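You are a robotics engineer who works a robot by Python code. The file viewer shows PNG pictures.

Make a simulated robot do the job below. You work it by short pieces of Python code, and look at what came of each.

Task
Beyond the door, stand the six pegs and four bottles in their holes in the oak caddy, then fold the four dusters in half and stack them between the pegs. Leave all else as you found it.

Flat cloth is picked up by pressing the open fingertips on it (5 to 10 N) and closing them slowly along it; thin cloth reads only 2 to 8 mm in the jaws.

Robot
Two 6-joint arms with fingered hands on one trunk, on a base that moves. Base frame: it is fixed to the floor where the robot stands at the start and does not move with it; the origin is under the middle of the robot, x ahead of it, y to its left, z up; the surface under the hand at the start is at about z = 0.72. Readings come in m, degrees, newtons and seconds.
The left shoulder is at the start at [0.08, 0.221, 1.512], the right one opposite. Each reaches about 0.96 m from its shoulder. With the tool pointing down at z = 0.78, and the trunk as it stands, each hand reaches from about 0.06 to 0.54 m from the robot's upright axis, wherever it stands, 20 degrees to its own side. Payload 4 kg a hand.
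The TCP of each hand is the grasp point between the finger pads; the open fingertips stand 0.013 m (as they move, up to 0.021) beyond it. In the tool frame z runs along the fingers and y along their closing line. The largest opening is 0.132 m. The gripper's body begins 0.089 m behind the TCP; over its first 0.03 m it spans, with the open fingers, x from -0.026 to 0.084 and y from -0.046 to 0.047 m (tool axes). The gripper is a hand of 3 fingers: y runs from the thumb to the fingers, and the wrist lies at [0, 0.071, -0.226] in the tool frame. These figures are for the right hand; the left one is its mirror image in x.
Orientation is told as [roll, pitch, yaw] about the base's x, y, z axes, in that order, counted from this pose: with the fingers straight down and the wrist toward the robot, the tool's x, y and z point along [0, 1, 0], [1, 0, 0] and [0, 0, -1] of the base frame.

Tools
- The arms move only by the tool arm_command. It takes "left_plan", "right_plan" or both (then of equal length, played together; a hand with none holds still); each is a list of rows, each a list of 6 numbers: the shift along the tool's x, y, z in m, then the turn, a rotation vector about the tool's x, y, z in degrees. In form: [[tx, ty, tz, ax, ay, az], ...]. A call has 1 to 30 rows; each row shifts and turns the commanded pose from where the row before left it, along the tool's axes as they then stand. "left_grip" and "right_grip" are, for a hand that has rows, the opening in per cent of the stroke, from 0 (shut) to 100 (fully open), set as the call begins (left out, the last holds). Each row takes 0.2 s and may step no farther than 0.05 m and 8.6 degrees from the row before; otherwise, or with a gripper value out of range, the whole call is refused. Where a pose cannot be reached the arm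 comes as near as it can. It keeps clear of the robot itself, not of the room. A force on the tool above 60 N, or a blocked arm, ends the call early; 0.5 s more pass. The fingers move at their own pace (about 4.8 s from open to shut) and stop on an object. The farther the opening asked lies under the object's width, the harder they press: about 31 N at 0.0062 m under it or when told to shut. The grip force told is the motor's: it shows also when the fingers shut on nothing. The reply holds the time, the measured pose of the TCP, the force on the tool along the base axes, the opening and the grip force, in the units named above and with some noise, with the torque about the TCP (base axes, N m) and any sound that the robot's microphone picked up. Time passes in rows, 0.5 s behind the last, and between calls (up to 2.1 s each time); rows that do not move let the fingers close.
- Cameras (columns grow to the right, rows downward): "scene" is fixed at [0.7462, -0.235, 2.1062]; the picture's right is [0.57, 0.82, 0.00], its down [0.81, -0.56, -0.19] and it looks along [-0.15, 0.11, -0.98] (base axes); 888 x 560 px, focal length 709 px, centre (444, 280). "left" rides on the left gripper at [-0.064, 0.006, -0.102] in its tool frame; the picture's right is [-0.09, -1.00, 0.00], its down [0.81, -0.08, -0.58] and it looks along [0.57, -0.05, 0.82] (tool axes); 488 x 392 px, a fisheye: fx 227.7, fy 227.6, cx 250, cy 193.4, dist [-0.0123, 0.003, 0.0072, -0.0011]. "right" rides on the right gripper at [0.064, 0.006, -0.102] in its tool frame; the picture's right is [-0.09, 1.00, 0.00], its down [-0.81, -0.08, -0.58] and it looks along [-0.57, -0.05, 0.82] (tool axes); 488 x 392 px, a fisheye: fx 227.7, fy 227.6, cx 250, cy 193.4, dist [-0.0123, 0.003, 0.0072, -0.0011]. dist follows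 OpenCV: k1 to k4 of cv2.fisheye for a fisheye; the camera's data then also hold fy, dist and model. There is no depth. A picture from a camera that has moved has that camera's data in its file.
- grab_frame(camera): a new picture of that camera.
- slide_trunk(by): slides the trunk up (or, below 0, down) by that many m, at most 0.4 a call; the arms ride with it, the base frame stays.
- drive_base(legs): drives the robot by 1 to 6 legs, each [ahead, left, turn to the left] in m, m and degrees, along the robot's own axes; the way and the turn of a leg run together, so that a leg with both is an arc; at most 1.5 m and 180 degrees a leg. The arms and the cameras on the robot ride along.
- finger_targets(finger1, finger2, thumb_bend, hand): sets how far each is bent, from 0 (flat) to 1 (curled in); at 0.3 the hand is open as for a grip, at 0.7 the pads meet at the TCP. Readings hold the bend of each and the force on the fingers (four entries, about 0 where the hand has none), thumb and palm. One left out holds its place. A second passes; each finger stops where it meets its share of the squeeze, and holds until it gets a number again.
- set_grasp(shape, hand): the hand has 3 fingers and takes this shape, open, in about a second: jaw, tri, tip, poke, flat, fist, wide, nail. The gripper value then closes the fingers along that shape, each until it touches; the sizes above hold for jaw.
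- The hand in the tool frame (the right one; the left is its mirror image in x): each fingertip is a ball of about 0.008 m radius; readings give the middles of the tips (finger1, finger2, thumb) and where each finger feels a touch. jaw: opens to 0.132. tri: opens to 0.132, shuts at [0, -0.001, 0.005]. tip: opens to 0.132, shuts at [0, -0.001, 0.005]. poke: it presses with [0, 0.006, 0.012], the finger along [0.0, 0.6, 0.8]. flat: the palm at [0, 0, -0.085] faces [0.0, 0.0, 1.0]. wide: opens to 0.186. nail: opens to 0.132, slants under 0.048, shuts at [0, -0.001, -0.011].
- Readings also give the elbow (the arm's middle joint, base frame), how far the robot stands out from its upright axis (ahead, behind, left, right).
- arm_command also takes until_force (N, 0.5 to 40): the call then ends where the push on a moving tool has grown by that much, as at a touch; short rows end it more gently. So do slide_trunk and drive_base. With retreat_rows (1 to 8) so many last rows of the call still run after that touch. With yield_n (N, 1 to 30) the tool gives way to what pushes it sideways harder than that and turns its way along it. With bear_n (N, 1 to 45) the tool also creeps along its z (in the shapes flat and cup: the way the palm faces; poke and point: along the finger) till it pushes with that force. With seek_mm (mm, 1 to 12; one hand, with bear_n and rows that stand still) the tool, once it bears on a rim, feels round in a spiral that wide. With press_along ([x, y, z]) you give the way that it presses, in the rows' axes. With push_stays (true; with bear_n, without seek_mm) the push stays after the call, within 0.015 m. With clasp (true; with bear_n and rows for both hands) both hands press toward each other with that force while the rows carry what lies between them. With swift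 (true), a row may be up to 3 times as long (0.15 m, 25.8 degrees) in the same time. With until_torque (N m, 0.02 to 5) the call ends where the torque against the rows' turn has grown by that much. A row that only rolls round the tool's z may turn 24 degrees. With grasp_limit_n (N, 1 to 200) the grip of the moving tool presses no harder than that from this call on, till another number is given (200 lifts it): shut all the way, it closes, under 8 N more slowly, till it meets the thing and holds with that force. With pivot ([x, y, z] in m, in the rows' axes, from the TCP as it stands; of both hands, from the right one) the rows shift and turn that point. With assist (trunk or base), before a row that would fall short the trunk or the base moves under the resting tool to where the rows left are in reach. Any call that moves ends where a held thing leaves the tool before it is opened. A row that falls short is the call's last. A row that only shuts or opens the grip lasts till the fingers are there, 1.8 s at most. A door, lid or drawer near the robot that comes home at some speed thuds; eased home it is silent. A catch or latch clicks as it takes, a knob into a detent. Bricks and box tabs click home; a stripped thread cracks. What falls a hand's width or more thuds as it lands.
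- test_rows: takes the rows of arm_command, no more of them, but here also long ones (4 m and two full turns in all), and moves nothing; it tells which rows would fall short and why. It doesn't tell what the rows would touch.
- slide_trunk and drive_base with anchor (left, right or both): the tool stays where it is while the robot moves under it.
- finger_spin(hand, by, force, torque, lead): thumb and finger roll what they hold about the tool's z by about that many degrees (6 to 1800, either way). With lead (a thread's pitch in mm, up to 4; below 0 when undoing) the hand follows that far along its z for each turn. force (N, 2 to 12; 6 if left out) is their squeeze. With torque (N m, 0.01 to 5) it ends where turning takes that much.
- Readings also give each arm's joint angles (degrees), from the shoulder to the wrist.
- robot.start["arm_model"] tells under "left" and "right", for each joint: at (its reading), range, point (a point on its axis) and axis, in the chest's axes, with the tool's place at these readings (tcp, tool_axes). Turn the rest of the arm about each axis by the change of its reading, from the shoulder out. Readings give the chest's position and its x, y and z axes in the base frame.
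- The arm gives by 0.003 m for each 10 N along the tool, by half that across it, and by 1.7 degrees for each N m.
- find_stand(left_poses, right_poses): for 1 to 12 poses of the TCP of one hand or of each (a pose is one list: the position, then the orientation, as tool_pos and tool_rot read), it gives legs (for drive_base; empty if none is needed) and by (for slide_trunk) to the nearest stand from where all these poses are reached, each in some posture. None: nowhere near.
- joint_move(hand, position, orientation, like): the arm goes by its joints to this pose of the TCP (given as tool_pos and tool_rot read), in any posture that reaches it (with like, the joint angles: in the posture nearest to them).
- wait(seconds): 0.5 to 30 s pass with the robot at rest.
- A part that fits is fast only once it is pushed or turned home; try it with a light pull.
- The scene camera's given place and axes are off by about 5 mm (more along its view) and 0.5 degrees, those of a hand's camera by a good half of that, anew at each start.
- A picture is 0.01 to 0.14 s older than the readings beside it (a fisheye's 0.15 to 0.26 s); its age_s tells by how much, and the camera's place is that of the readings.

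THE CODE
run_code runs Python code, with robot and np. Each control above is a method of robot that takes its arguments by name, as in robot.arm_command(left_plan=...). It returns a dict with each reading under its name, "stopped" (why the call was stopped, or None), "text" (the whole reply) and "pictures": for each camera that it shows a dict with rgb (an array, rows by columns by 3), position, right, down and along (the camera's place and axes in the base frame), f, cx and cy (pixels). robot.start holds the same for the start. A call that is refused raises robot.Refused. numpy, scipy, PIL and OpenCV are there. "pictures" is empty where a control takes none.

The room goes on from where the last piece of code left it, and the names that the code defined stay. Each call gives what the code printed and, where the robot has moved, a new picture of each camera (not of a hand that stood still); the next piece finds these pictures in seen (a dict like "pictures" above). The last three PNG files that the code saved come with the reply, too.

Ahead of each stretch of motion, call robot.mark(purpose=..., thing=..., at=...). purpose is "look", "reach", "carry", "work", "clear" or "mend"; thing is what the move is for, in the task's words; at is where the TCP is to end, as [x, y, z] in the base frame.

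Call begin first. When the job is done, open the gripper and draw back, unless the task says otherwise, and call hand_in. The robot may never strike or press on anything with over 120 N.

Request:
begin()

```text
The code runs in /workdir/runs/start0.
t: 0.0
left_tool_pos: [0.3612, 0.5082, 0.9818]
left_tool_rot: [21.4, -19.5, -3.8]
left_force: [0.0, 0.0, 0.0]
left_moment: [0.0, 0.0, 0.0]
left_opening: 0.1318
left_finger_force: 0.1
left_shape: jaw
left_bend: [0.3, 0.3, 0.3]
left_finger forces: [0.1, 0.0, 0.0, 0.1, 0.0, 0.1]
left_fingertips: [[-0.012, 0.0746, 0.0051], [0.0121, 0.074, 0.0057], [-0.0006, -0.0749, 0.0038]]
left_joint angles: [37.4, -5.4, 0.0, 113.3, -29.0, -111.1, -40.2]
left_elbow: [0.082, 0.222, 1.135]
right_tool_pos: [0.5289, -0.6824, 1.0836]
right_tool_rot: [0.1, 0.1, 0.0]
right_force: [0.0, 0.0, 0.0]
right_moment: [0.0, 0.0, 0.0]
right_opening: 0.1318
right_finger_force: 0.1
right_shape: jaw
right_bend: [0.3, 0.3, 0.3]
right_finger forces: [0.1, 0.1, 0.1, 0.0, 0.0, 0.0]
right_fingertips: [[0.0127, 0.0737, 0.0053], [-0.0124, 0.0744, 0.0053], [-0.0009, -0.0747, 0.0035]]
right_joint angles: [41.7, 69.7, 0.0, 8.7, 153.3, 108.4, 136.6]
right_elbow: [0.352, -0.464, 1.417]
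trunk travel left (down, up): [-0.764, 0.076]
robot x, y, heading: [0.0009, 0.0022, -0.2]
stands out: [0.67, 0.29, 0.53, 0.74]
chest position: [0.0035, -0.0015, 1.5116]
chest axes: [[1.0, 0.0, -0.0023], [0.0, 1.0, 0.001], [0.0023, -0.001, 1.0]]
at 0 s; pictures: scene, right, left
```

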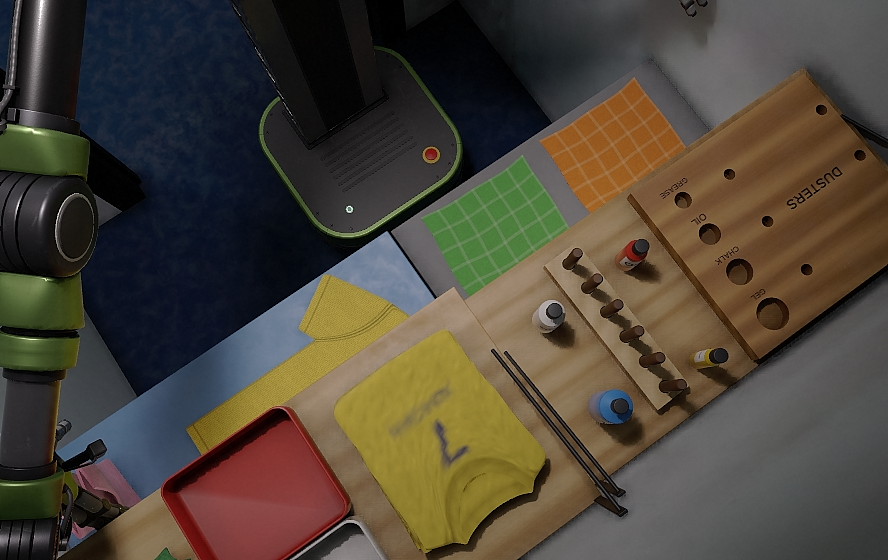

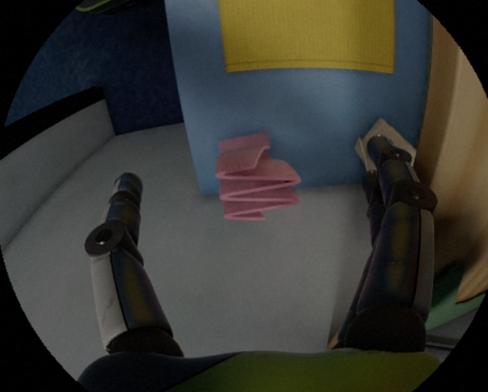

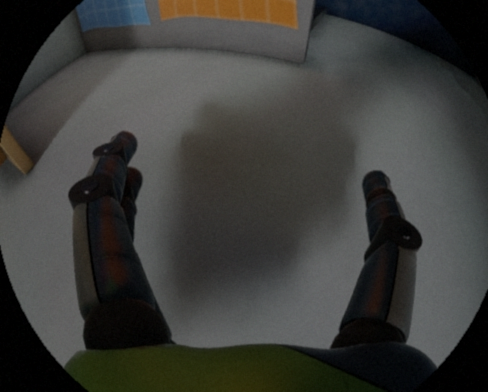

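```python
import json, os
from PIL import Image
S=robot.start
print(S.keys())
for k,v in S.items():
    if k not in('pictures','text'): print(k, v)
for c,p in S['pictures'].items():
    print(c,{k:v for k,v in p.items() if k!='rgb'})
    Image.fromarray(p['rgb']).save(f'start_{c}.png')
im=Image.fromarray(S['pictures']['scene']['rgb'])
im.resize((1776,1120),Image.LANCZOS).save('s2.png')
print(os.listdir('.'))
print([m for m in dir(robot) if not m.startswith('_')])
```

```text
dict_keys(['stopped', 'text', 't', 'left_tool_pos', 'left_tool_rot', 'left_force', 'left_moment', 'left_opening', 'left_finger_force', 'left_shape', 'left_bend', 'left_finger forces', 'left_fingertips', 'left_joint angles', 'left_elbow', 'right_tool_pos', 'right_tool_rot', 'right_force', 'right_moment', 'right_opening', 'right_finger_force', 'right_shape', 'right_bend', 'right_finger forces', 'right_fingertips', 'right_joint angles', 'right_elbow', 'trunk travel left (down, up)', 'robot x, y, heading', 'stands out', 'chest position', 'chest axes', 'pictures', 'arm_model'])
stopped None
t 0.0
left_tool_pos [0.3612, 0.5082, 0.9818]
left_tool_rot [21.4, -19.5, -3.8]
left_force [0.0, 0.0, 0.0]
left_moment [0.0, 0.0, 0.0]
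left_opening 0.1318
left_finger_force 0.1
left_shape jaw
left_bend [0.3, 0.3, 0.3]
left_finger forces [0.1, 0.0, 0.0, 0.1, 0.0, 0.1]
left_fingertips [[-0.012, 0.0746, 0.0051], [0.0121, 0.074, 0.0057], [-0.0006, -0.0749, 0.0038]]
left_joint angles [37.4, -5.4, 0.0, 113.3, -29.0, -111.1, -40.2]
left_elbow [0.082, 0.222, 1.135]
right_tool_pos [0.5289, -0.6824, 1.0836]
right_tool_rot [0.1, 0.1, 0.0]
right_force [0.0, 0.0, 0.0]
right_moment [0.0, 0.0, 0.0]
right_opening 0.1318
right_finger_force 0.1
right_shape jaw
right_bend [0.3, 0.3, 0.3]
right_finger forces [0.1, 0.1, 0.1, 0.0, 0.0, 0.0]
right_fingertips [[0.0127, 0.0737, 0.0053], [-0.0124, 0.0744, 0.0053], [-0.0009, -0.0747, 0.0035]]
right_joint angles [41.7, 69.7, 0.0, 8.7, 153.3, 108.4, 136.6]
right_elbow [0.352, -0.464, 1.417]
trunk travel left (down, up) [-0.764, 0.076]
robot x, y, heading [0.0009, 0.0022, -0.2]
stands out [0.67, 0.29, 0.53, 0.74]
chest position [0.0035, -0.0015, 1.5116]
chest axes [[1.0, 0.0, -0.0023], [0.0, 1.0, 0.001], [0.0023, -0.001, 1.0]]
arm_model {'left': {'at': [37.44, -5.4, 0.0, 113.32, -28.96, -111.1, -40.17], 'range': [[-107.0, 107.0], [-66.0, 124.0], [0.0, 0.0], [2.0, 147.0], [-164.0, 164.0], [-115.0, 115.0], [-172.0, 172.0]], 'point': [[0.0762, 0.2224, 0.1037], [0.0765, 0.2223, 0.0001], [0.0683, 0.2158, -0.1119], [0.0793, 0.2235, -0.3768], [0.1713, 0.2939, -0.3791], [0.3468, 0.4285, -0.3073], [0.3226, 0.4496, -0.3695]], 'axis': [[-0.0023, 0.001, 1.0], [0.6079, -0.794, 0.0022], [0.0, 0.0, 0.0], [0.6079, -0.794, 0.0022], [-0.7548, -0.5788, -0.3088], [0.6513, -0.6047, -0.4585], [0.3452, -0.3021, 0.8886]], 'slides': [False, False, False, False, False, False, False], 'tcp': [0.3566, 0.5101, -0.5289], 'tool_axes': [[-0.0617, 0.9374, 0.3426], [0.9393, -0.0616, 0.3376], [0.3376, 0.3427, -0.8767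]]}, 'right': {'at': [41.71, 69.71, 0.0, 8.68, 153.25, 108.38, 136.61], 'range': [[-107.0, 107.0], [-66.0, 124.0], [0.0, 0.0], [2.0, 147.0], [-164.0, 164.0], [-115.0, 115.0], [-172.0, 172.0]], 'point': [[0.0762, -0.2192, 0.1041], [0.0765, -0.2193, 0.0005], [0.1553, -0.2896, -0.0382], [0.3491, -0.4622, -0.093], [0.4235, -0.5285, -0.152], [0.5937, -0.6801, -0.1982], [0.5489, -0.6802, -0.252]], 'axis': [[0.0023, -0.001, -1.0], [-0.6653, -0.7465, -0.0008], [0.0, 0.0, 0.0], [-0.6653, -0.7465, -0.0008], [0.7317, -0.6519, -0.1989], [0.5276, 0.7265, -0.4403], [-0.6402, -0.0006, -0.7682]], 'slides': [False, False, False, False, False, False, False], 'tcp': [0.5238, -0.6803, -0.4241], 'tool_axes': [[-0.0001, 1.0, -0.0007], [1.0, 0.0001, 0.0033], [0.0033, -0.0007, -1.0]]}}
scene {'position': array([ 0.7462, -0.235 ,  2.1062]), 'right': array([0.5656, 0.8247, 0.    ]), 'down': array([ 0.8103, -0.5558, -0.186 ]), 'along': array([-0.1534,  0.1052, -0.9825]), 'f': 708.7, 'cx': 444.0, 'cy': 280.0, 'age_s': 0.095}
right {'position': array([ 0.5354, -0.6171,  1.1855]), 'right': array([ 9.958e-01, -9.110e-02,  4.000e-04]), 'down': array([-0.0748, -0.8158,  0.5734]), 'along': array([-0.0519, -0.5711, -0.8192]), 'f': 227.7, 'cx': 250.0, 'cy': 193.4, 'fy': 227.6, 'dist': array([-0.0123,  0.003 ,  0.0072, -0.0011]), 'model': 'fisheye', 'age_s': 0.216}
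left {'position': array([0.3356, 0.4127, 1.0508]), 'right': array([-0.9304, -0.0261, -0.3656]), 'down': array([-0.3146,  0.5686,  0.7601]), 'along': array([ 0.188 ,  0.8222, -0.5373]), 'f': 227.7, 'cx': 250.0, 'cy': 193.4, 'fy': 227.6, 'dist': array([-0.0123,  0.003 ,  0.0072, -0.0011]), 'model': 'fisheye', 'age_s': 0.205}
['start_scene.png', 'now.json', '.link', '.new', '.mark', '.shown', 's2.png', 'start_right.png', 'printed.txt', 'start_left.png', 'pics']
['Refused', 'start']
at 0 s; pictures: start_right.png, start_left.png, s2.png
```

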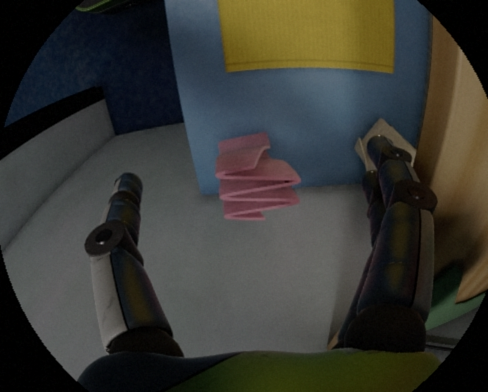

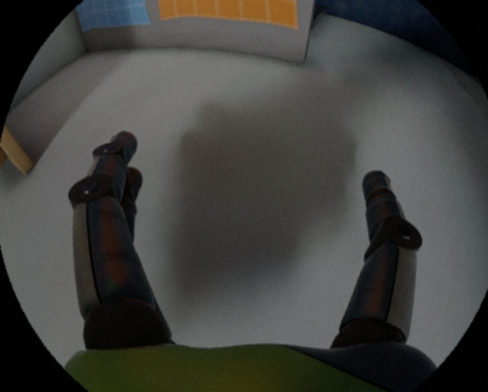

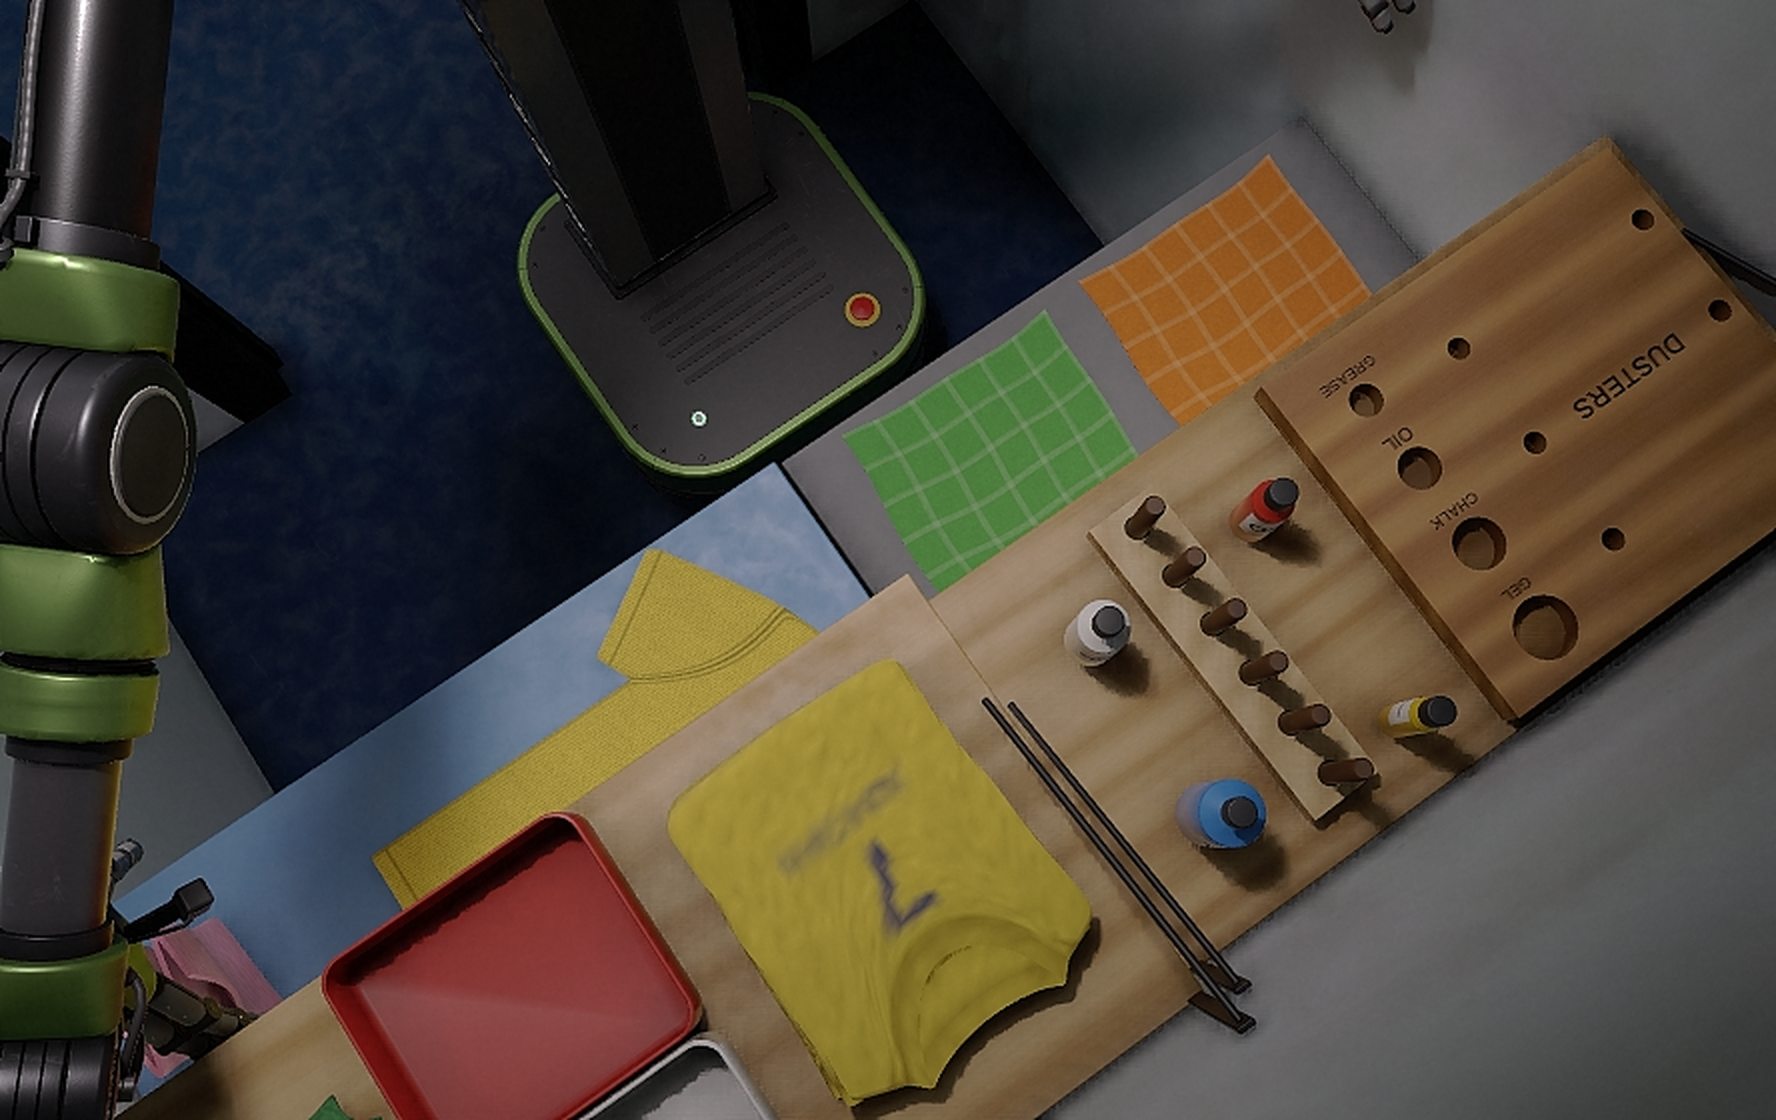

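```python
import cv2
from scipy.spatial.transform import Rotation as Rot
def camR(p):
    return np.stack([np.array(p['right']),np.array(p['down']),np.array(p['along'])],1)  # cols
def ray(p,u,v):
    if p.get('model')=='fisheye':
        K=np.array([[p['f'],0,p['cx']],[0,p['fy'],p['cy']],[0,0,1.]])
        x=(u-p['cx'])/p['f']; y=(v-p['cy'])/p['fy']
        td=np.hypot(x,y); th=td
        k=p['dist']
        for _ in range(20):
            f=th*(1+k[0]*th**2+k[1]*th**4+k[2]*th**6+k[3]*th**8)-td
            df=1+3*k[0]*th**2+5*k[1]*th**4+7*k[2]*th**6+9*k[3]*th**8
            th-=f/df
        d=np.array([np.sin(th)*x/max(td,1e-9),np.sin(th)*y/max(td,1e-9),np.cos(th)])
    else:
        d=np.array([(u-p['cx'])/p['f'],(v-p['cy'])/p['f'],1.])
    d=camR(p)@d
    return d/np.linalg.norm(d)
def hit(p,u,v,z):
    d=ray(p,u,v); o=np.array(p['position'])
    return o+d*(z-o[2])/d[2]
def proj(p,P):
    P=np.asarray(P,float); q=(P-np.array(p['position']))@camR(p)
    if p.get('model')=='fisheye':
        r=np.hypot(q[...,0],q[...,1]); th=np.arctan2(r,q[...,2]); k=p['dist']
        td=th*(1+k[0]*th**2+k[1]*th**4+k[2]*th**6+k[3]*th**8)
        s=td/np.maximum(r,1e-9)
        return np.stack([p['cx']+p['f']*q[...,0]*s,p['cy']+p['fy']*q[...,1]*s],-1)
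    return np.stack([p['cx']+p['f']*q[...,0]/q[...,2],p['cy']+p['f']*q[...,1]/q[...,2]],-1)
def ortho(p,z,x0,x1,y0,y1,res=0.001,grid=0.05,gain=1.0,name=None):
    # top view: image up = +x, image left = +y
    xs=np.arange(x1,x0,-res); ys=np.arange(y1,y0,-res)
    X,Y=np.meshgrid(xs,ys,indexing='ij')
    uv=proj(p,np.stack([X,Y,np.full_like(X,z)],-1)).astype(np.float32)
    im=cv2.remap(p['rgb'],uv[...,0],uv[...,1],cv2.INTER_CUBIC)
    im=np.clip(255*(im/255.*gain)**0.8,0,255).astype(np.uint8).copy()
    if grid:
        ov=im.copy()
        for gx in np.arange(np.ceil(x0/grid)*grid,x1,grid):
            r=int(round((x1-gx)/res)); cv2.line(ov,(0,r),(im.shape[1],r),(255,255,255),1); cv2.putText(im,f'{gx:.2f}',(2,r-2),0,0.4,(0,255,255),1);cv2.putText(ov,f'{gx:.2f}',(2,r-2),0,0.4,(0,255,255),1)
        for gy in np.arange(np.ceil(y0/grid)*grid,y1,grid):
            c=int(round((y1-gy)/res)); cv2.line(ov,(c,0),(c,im.shape[0]),(255,255,255),1); cv2.putText(im,f'{gy:.2f}',(c+2,12),0,0.4,(0,255,255),1);cv2.putText(ov,f'{gy:.2f}',(c+2,12),0,0.4,(0,255,255),1)
        im=cv2.addWeighted(im,0.75,ov,0.25,0)
    if name: Image.fromarray(im).save(name)
    return im
def crop(p,u0,v0,u1,v1,s,name,gain=1.0):
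    im=p['rgb'][v0:v1,u0:u1]
    im=np.clip(255*(im/255.*gain)**0.8,0,255).astype(np.uint8)
    Image.fromarray(im).resize((int((u1-u0)*s),int((v1-v0)*s)),Image.LANCZOS).save(name)
sc=S['pictures']['scene']
ortho(sc,0.72,-0.3,1.1,-1.0,0.8,res=0.0015,grid=0.1,name='o72.png')
crop(sc,520,40,888,440,4,'c1.png')
crop(S['pictures']['left'],0,0,488,392,3,'c2.png',2)
```

```text
at 0 s; pictures: o72.png, c1.png, c2.png
```

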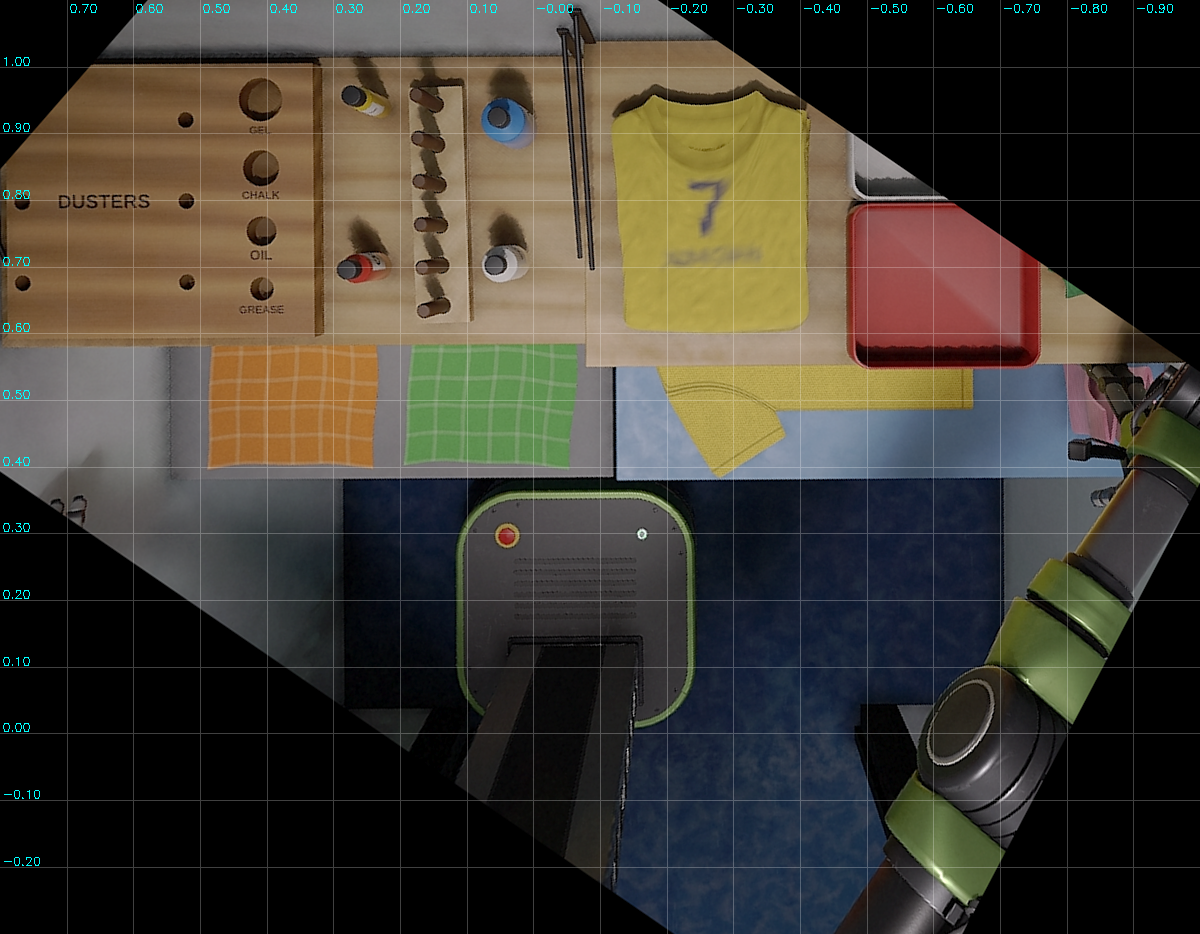

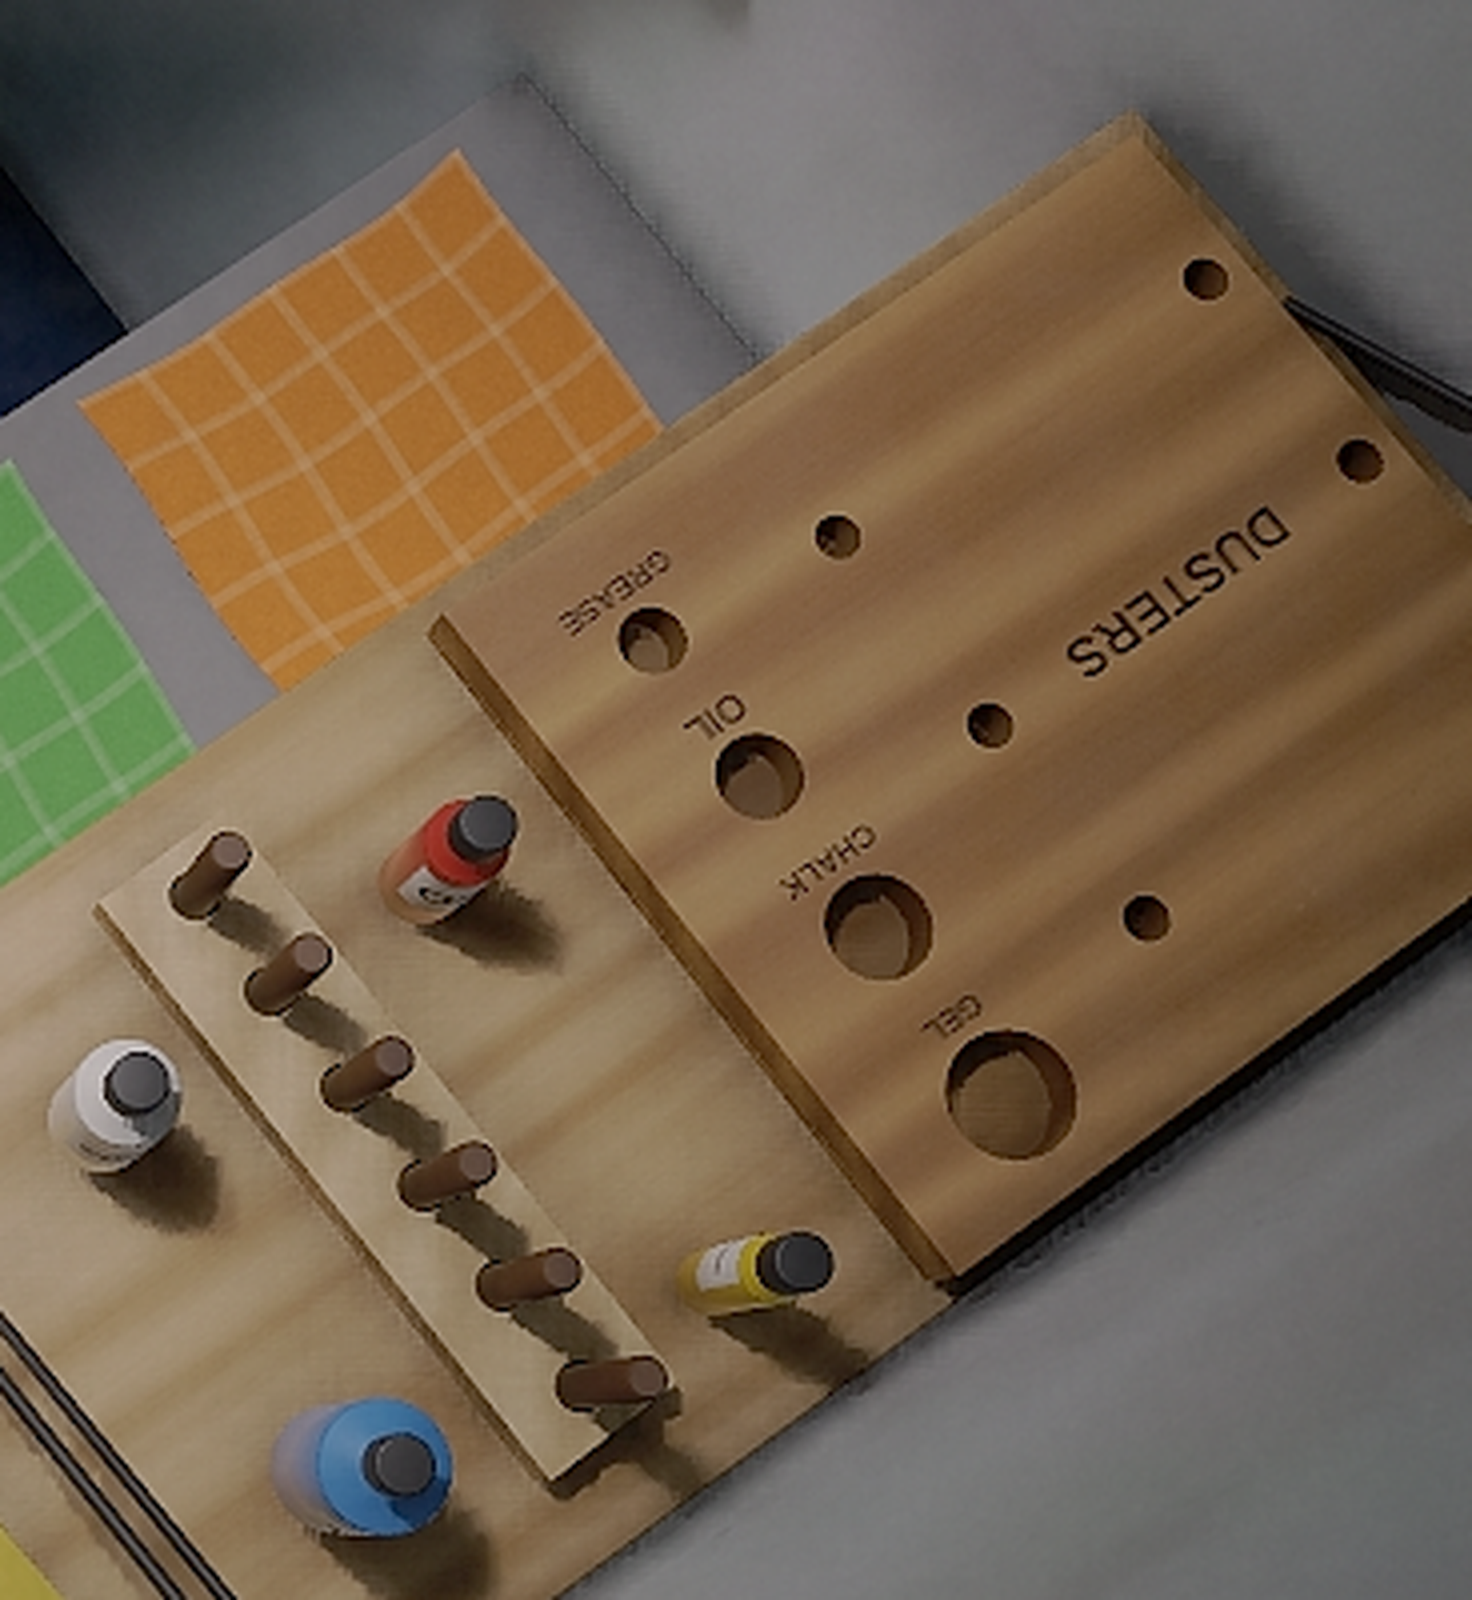

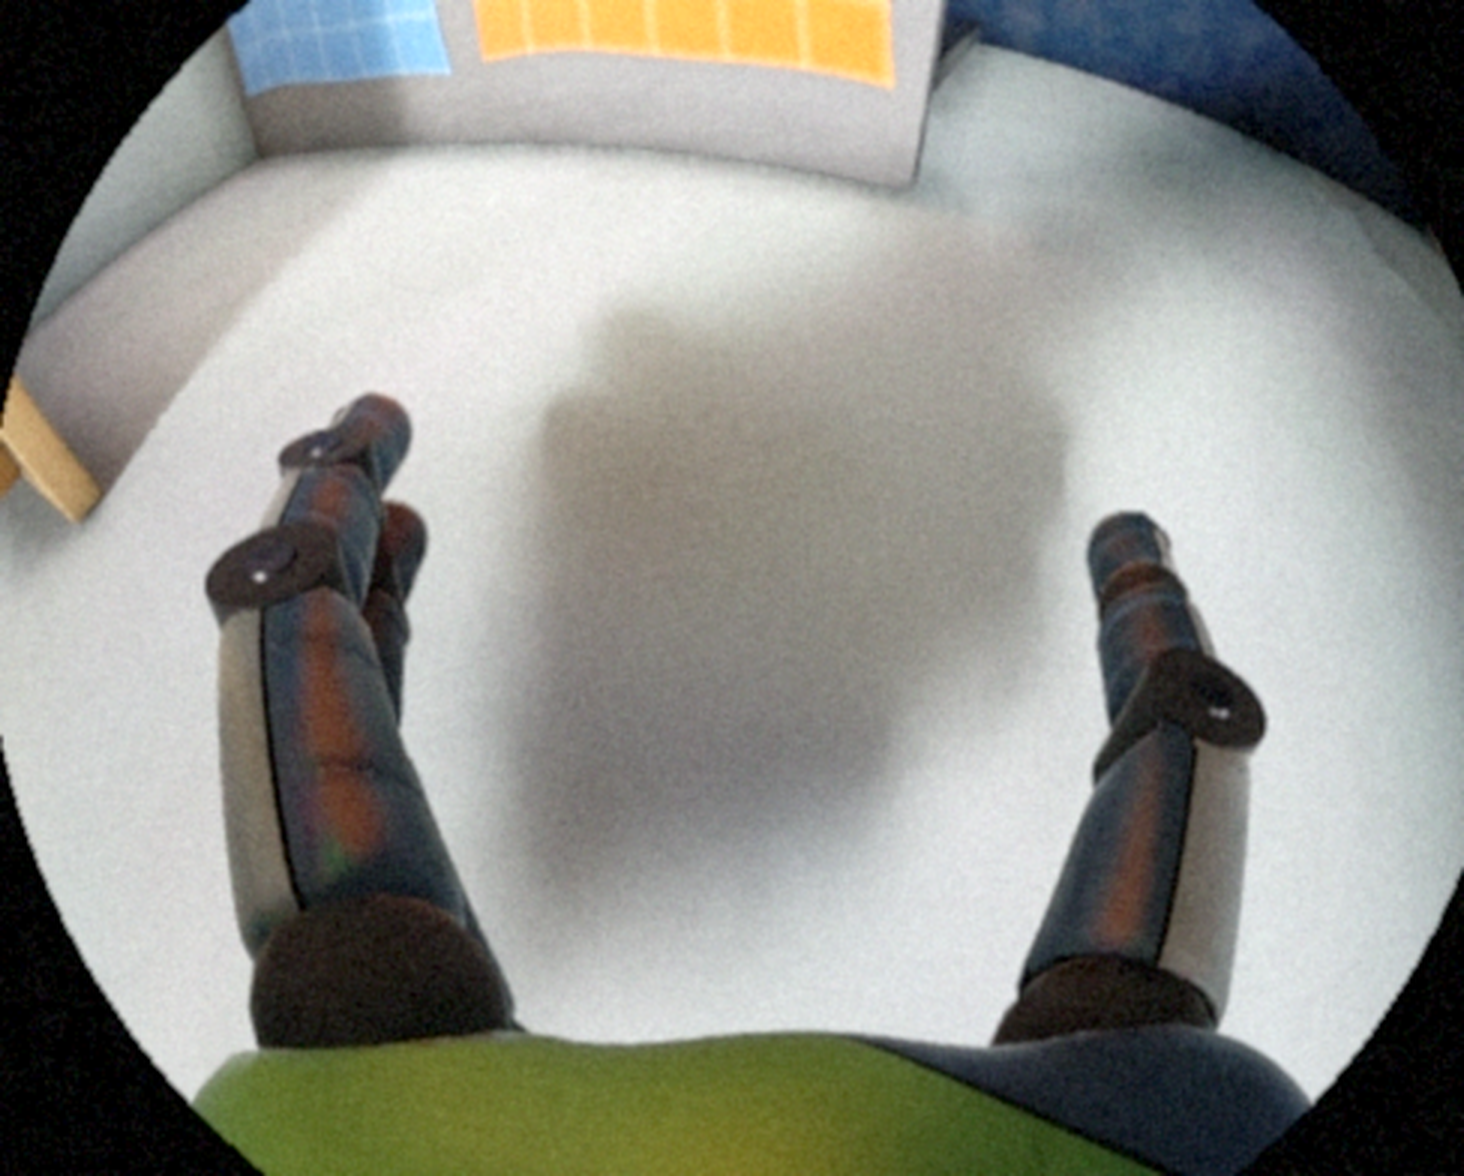

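```python
def tri(obs):
    A=np.zeros((3,3));b=np.zeros(3)
    for p,u,v in obs:
        d=ray(p,u,v);o=np.array(p['position']);M=np.eye(3)-np.outer(d,d);A+=M;b+=M@o
    X=np.linalg.solve(A,b)
    return X,[np.round(proj(p,X)-[u,v],1) for p,u,v in obs]
lf=S['pictures']['left']; rt=S['pictures']['right']
def f3(u,v,s=3,u0=0,v0=0): return (u0+(u+.5)/s-.5, v0+(v+.5)/s-.5)
print('shelf corner top',tri([(sc,*f3(1135,112,4,520,40)),(lf,*f3(80,521))]))
print('shelf corner bottom',tri([(sc,*f3(1135,112,4,520,40)),(lf,*f3(101,495))]))
print('orange corner',tri([(sc,*f3(458,150,4,520,40)),(lf,*f3(893,88))]))
print('table corner',tri([(sc,*f3(522,72,4,520,40)),(lf,*f3(912,183))]))
for n,(u,v) in dict(o_near=(893,88),o_far=(482,60),b_near=(450,72),b_far=(248,93),tab_far=(257,157),tab_near=(912,183)).items():
    print(n,hit(lf,*f3(u,v),0.72).round(3))
crop(lf,0,90,90,220,8,'c1.png',2)
crop(lf,260,0,420,90,8,'c2.png',3)
crop(rt,0,0,488,392,3,'c3.png',2)
```

```text
shelf corner top (array([0.6220949 , 0.55401406, 1.03855173]), [array([-1.9,  2.7]), array([0.7, 4.1])])
shelf corner bottom (array([0.62214433, 0.55760827, 1.02692844]), [array([-3.7,  5. ]), array([1. , 7.4])])
orange corner (array([0.39537543, 0.49091203, 0.71394673]), [array([-0.8,  0. ]), array([-0.8,  0.8])])
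table corner (array([0.37972513, 0.54065165, 0.71839341]), [array([-2. ,  0.5]), array([-1.7,  2.1])])
o_near [0.393 0.488 0.72 ]
o_far [0.632 0.485 0.72 ]
b_near [0.66  0.491 0.72 ]
b_far [0.896 0.479 0.72 ]
tab_far [0.914 0.539 0.72 ]
tab_near [0.378 0.536 0.72 ]
at 0 s; pictures: c1.png, c2.png, c3.png
```

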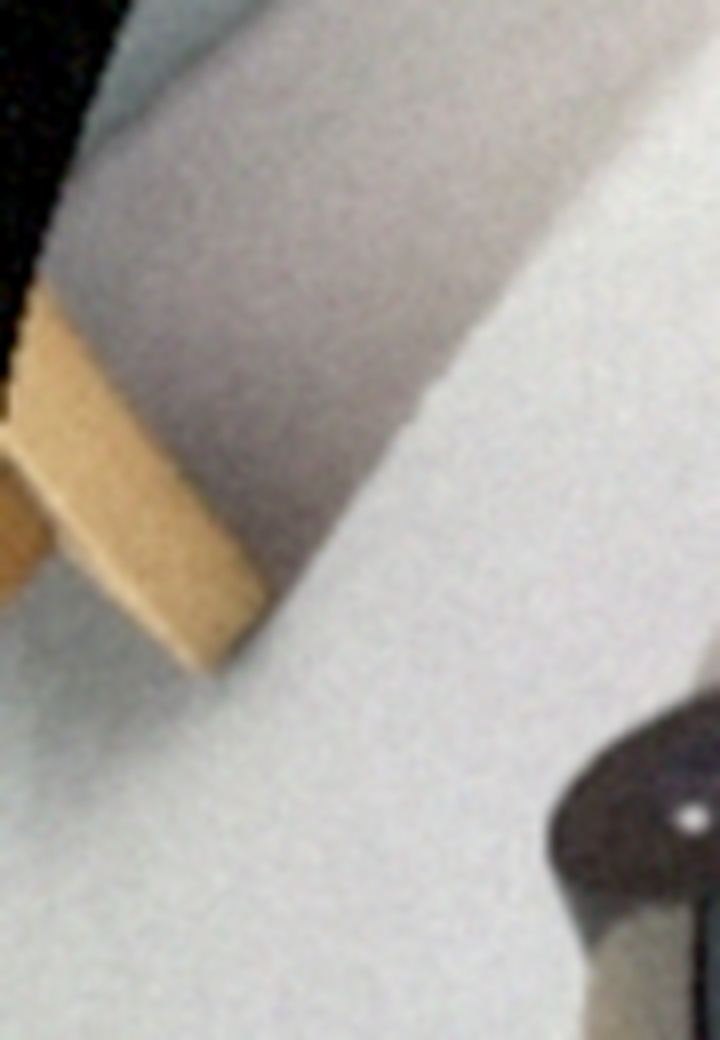

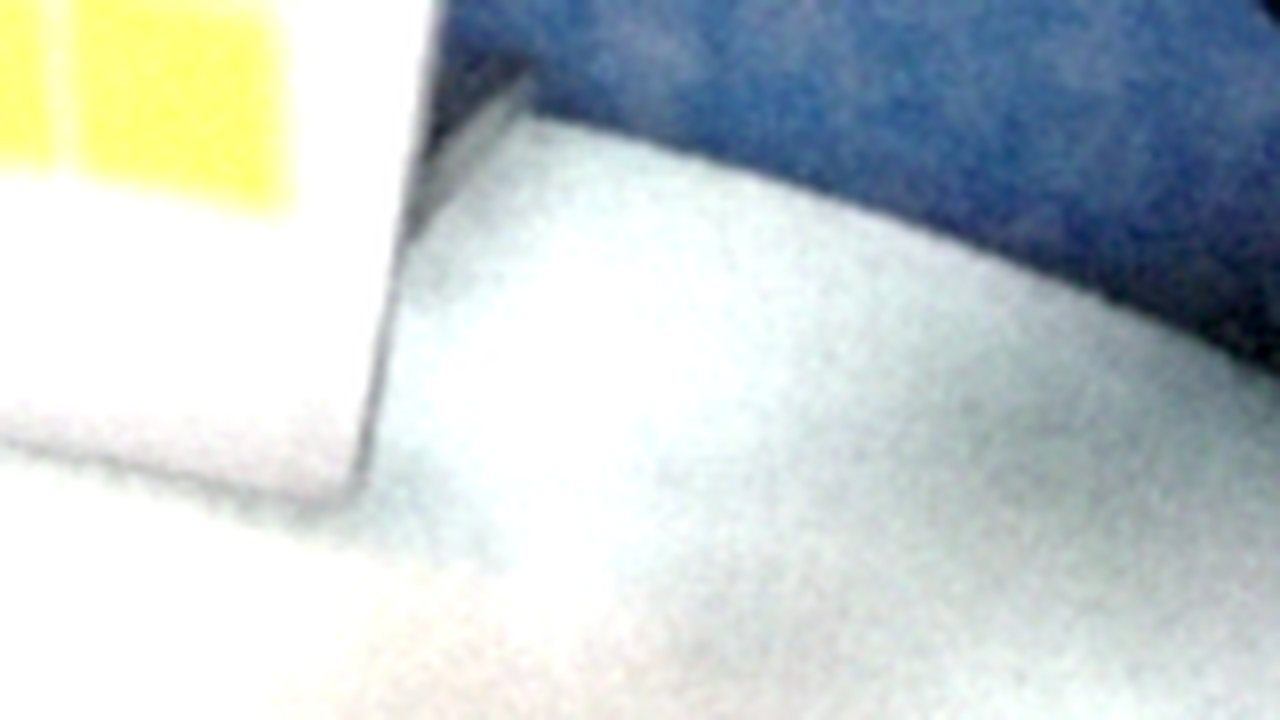

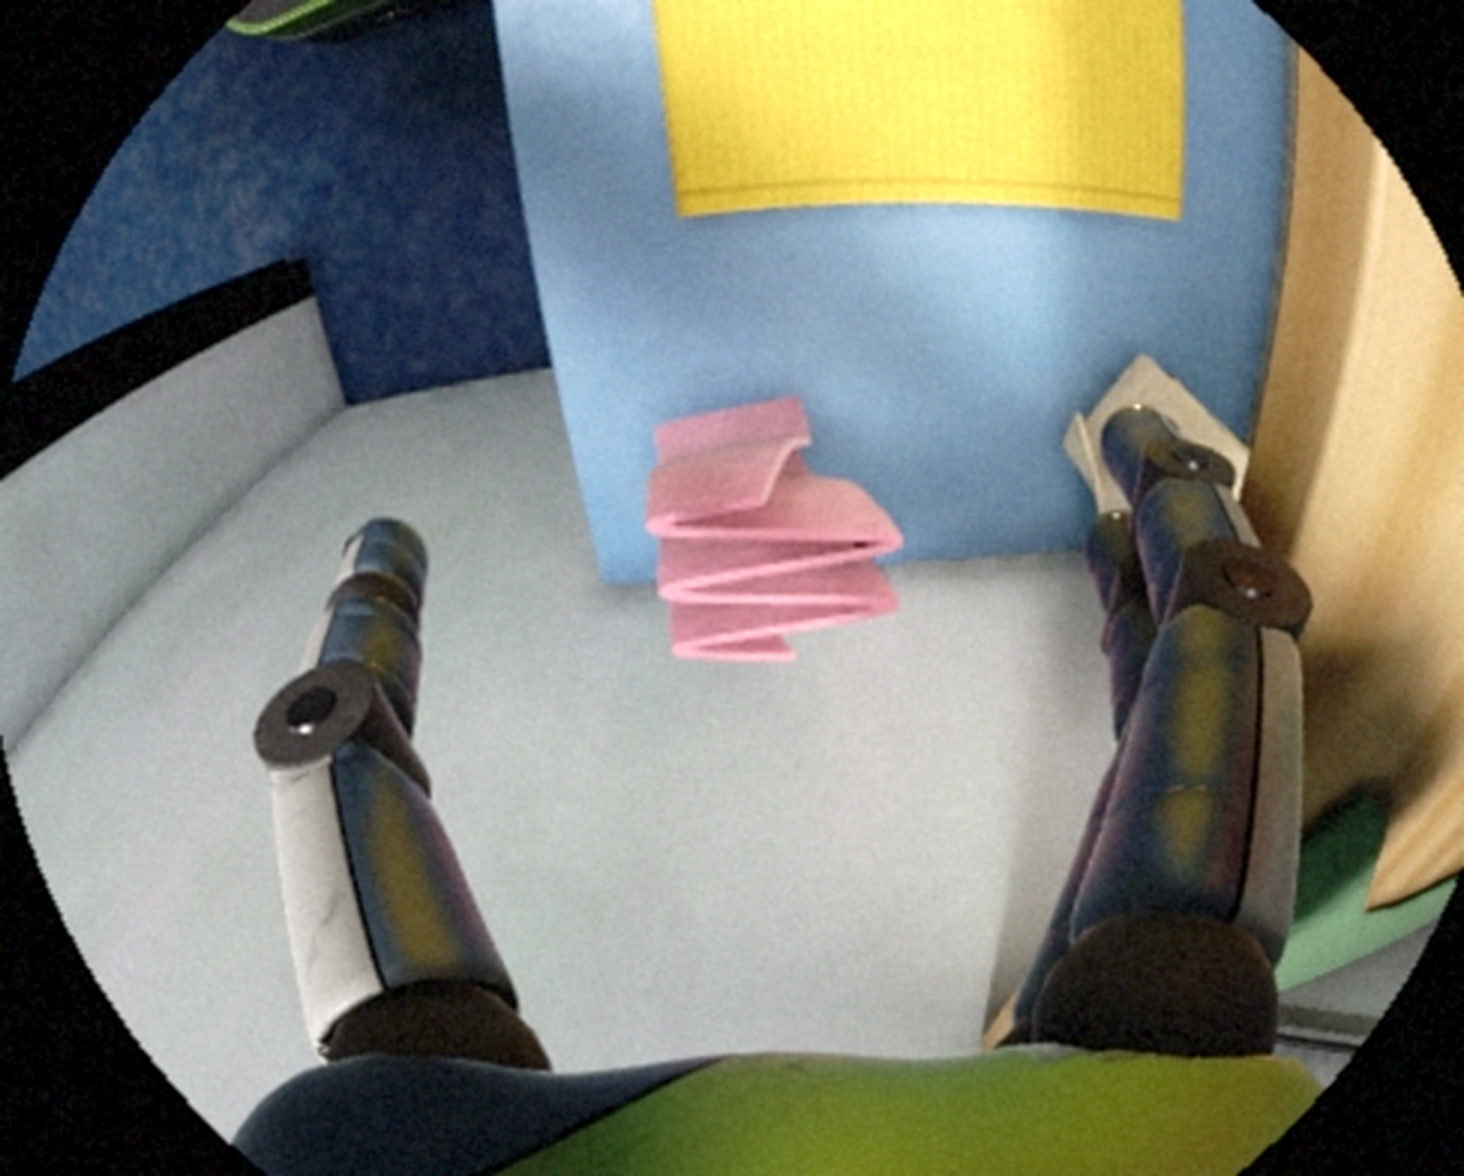

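```python
def grab(cam,n=1):
    acc=None
    for i in range(n):
        r=robot.grab_frame(camera=cam)
        p=r['pictures'][cam]
        acc=p['rgb'].astype(float) if acc is None else acc+p['rgb']
    q=dict(p); q['rgb']=np.round(acc/n).astype(np.uint8); return q
sc0=grab('scene',6)
lf0=grab('left',6)
ortho(sc0,1.06,0.58,1.0,-0.2,0.6,res=0.0005,grid=0.05,name='o.png',gain=1.3)
crop(sc0,520,220,760,440,6,'c1.png',1.4)
crop(sc0,800,50,888,200,8,'c2.png',1.6)
```

```text
at 0 s; pictures: o.png, c1.png, c2.png
```

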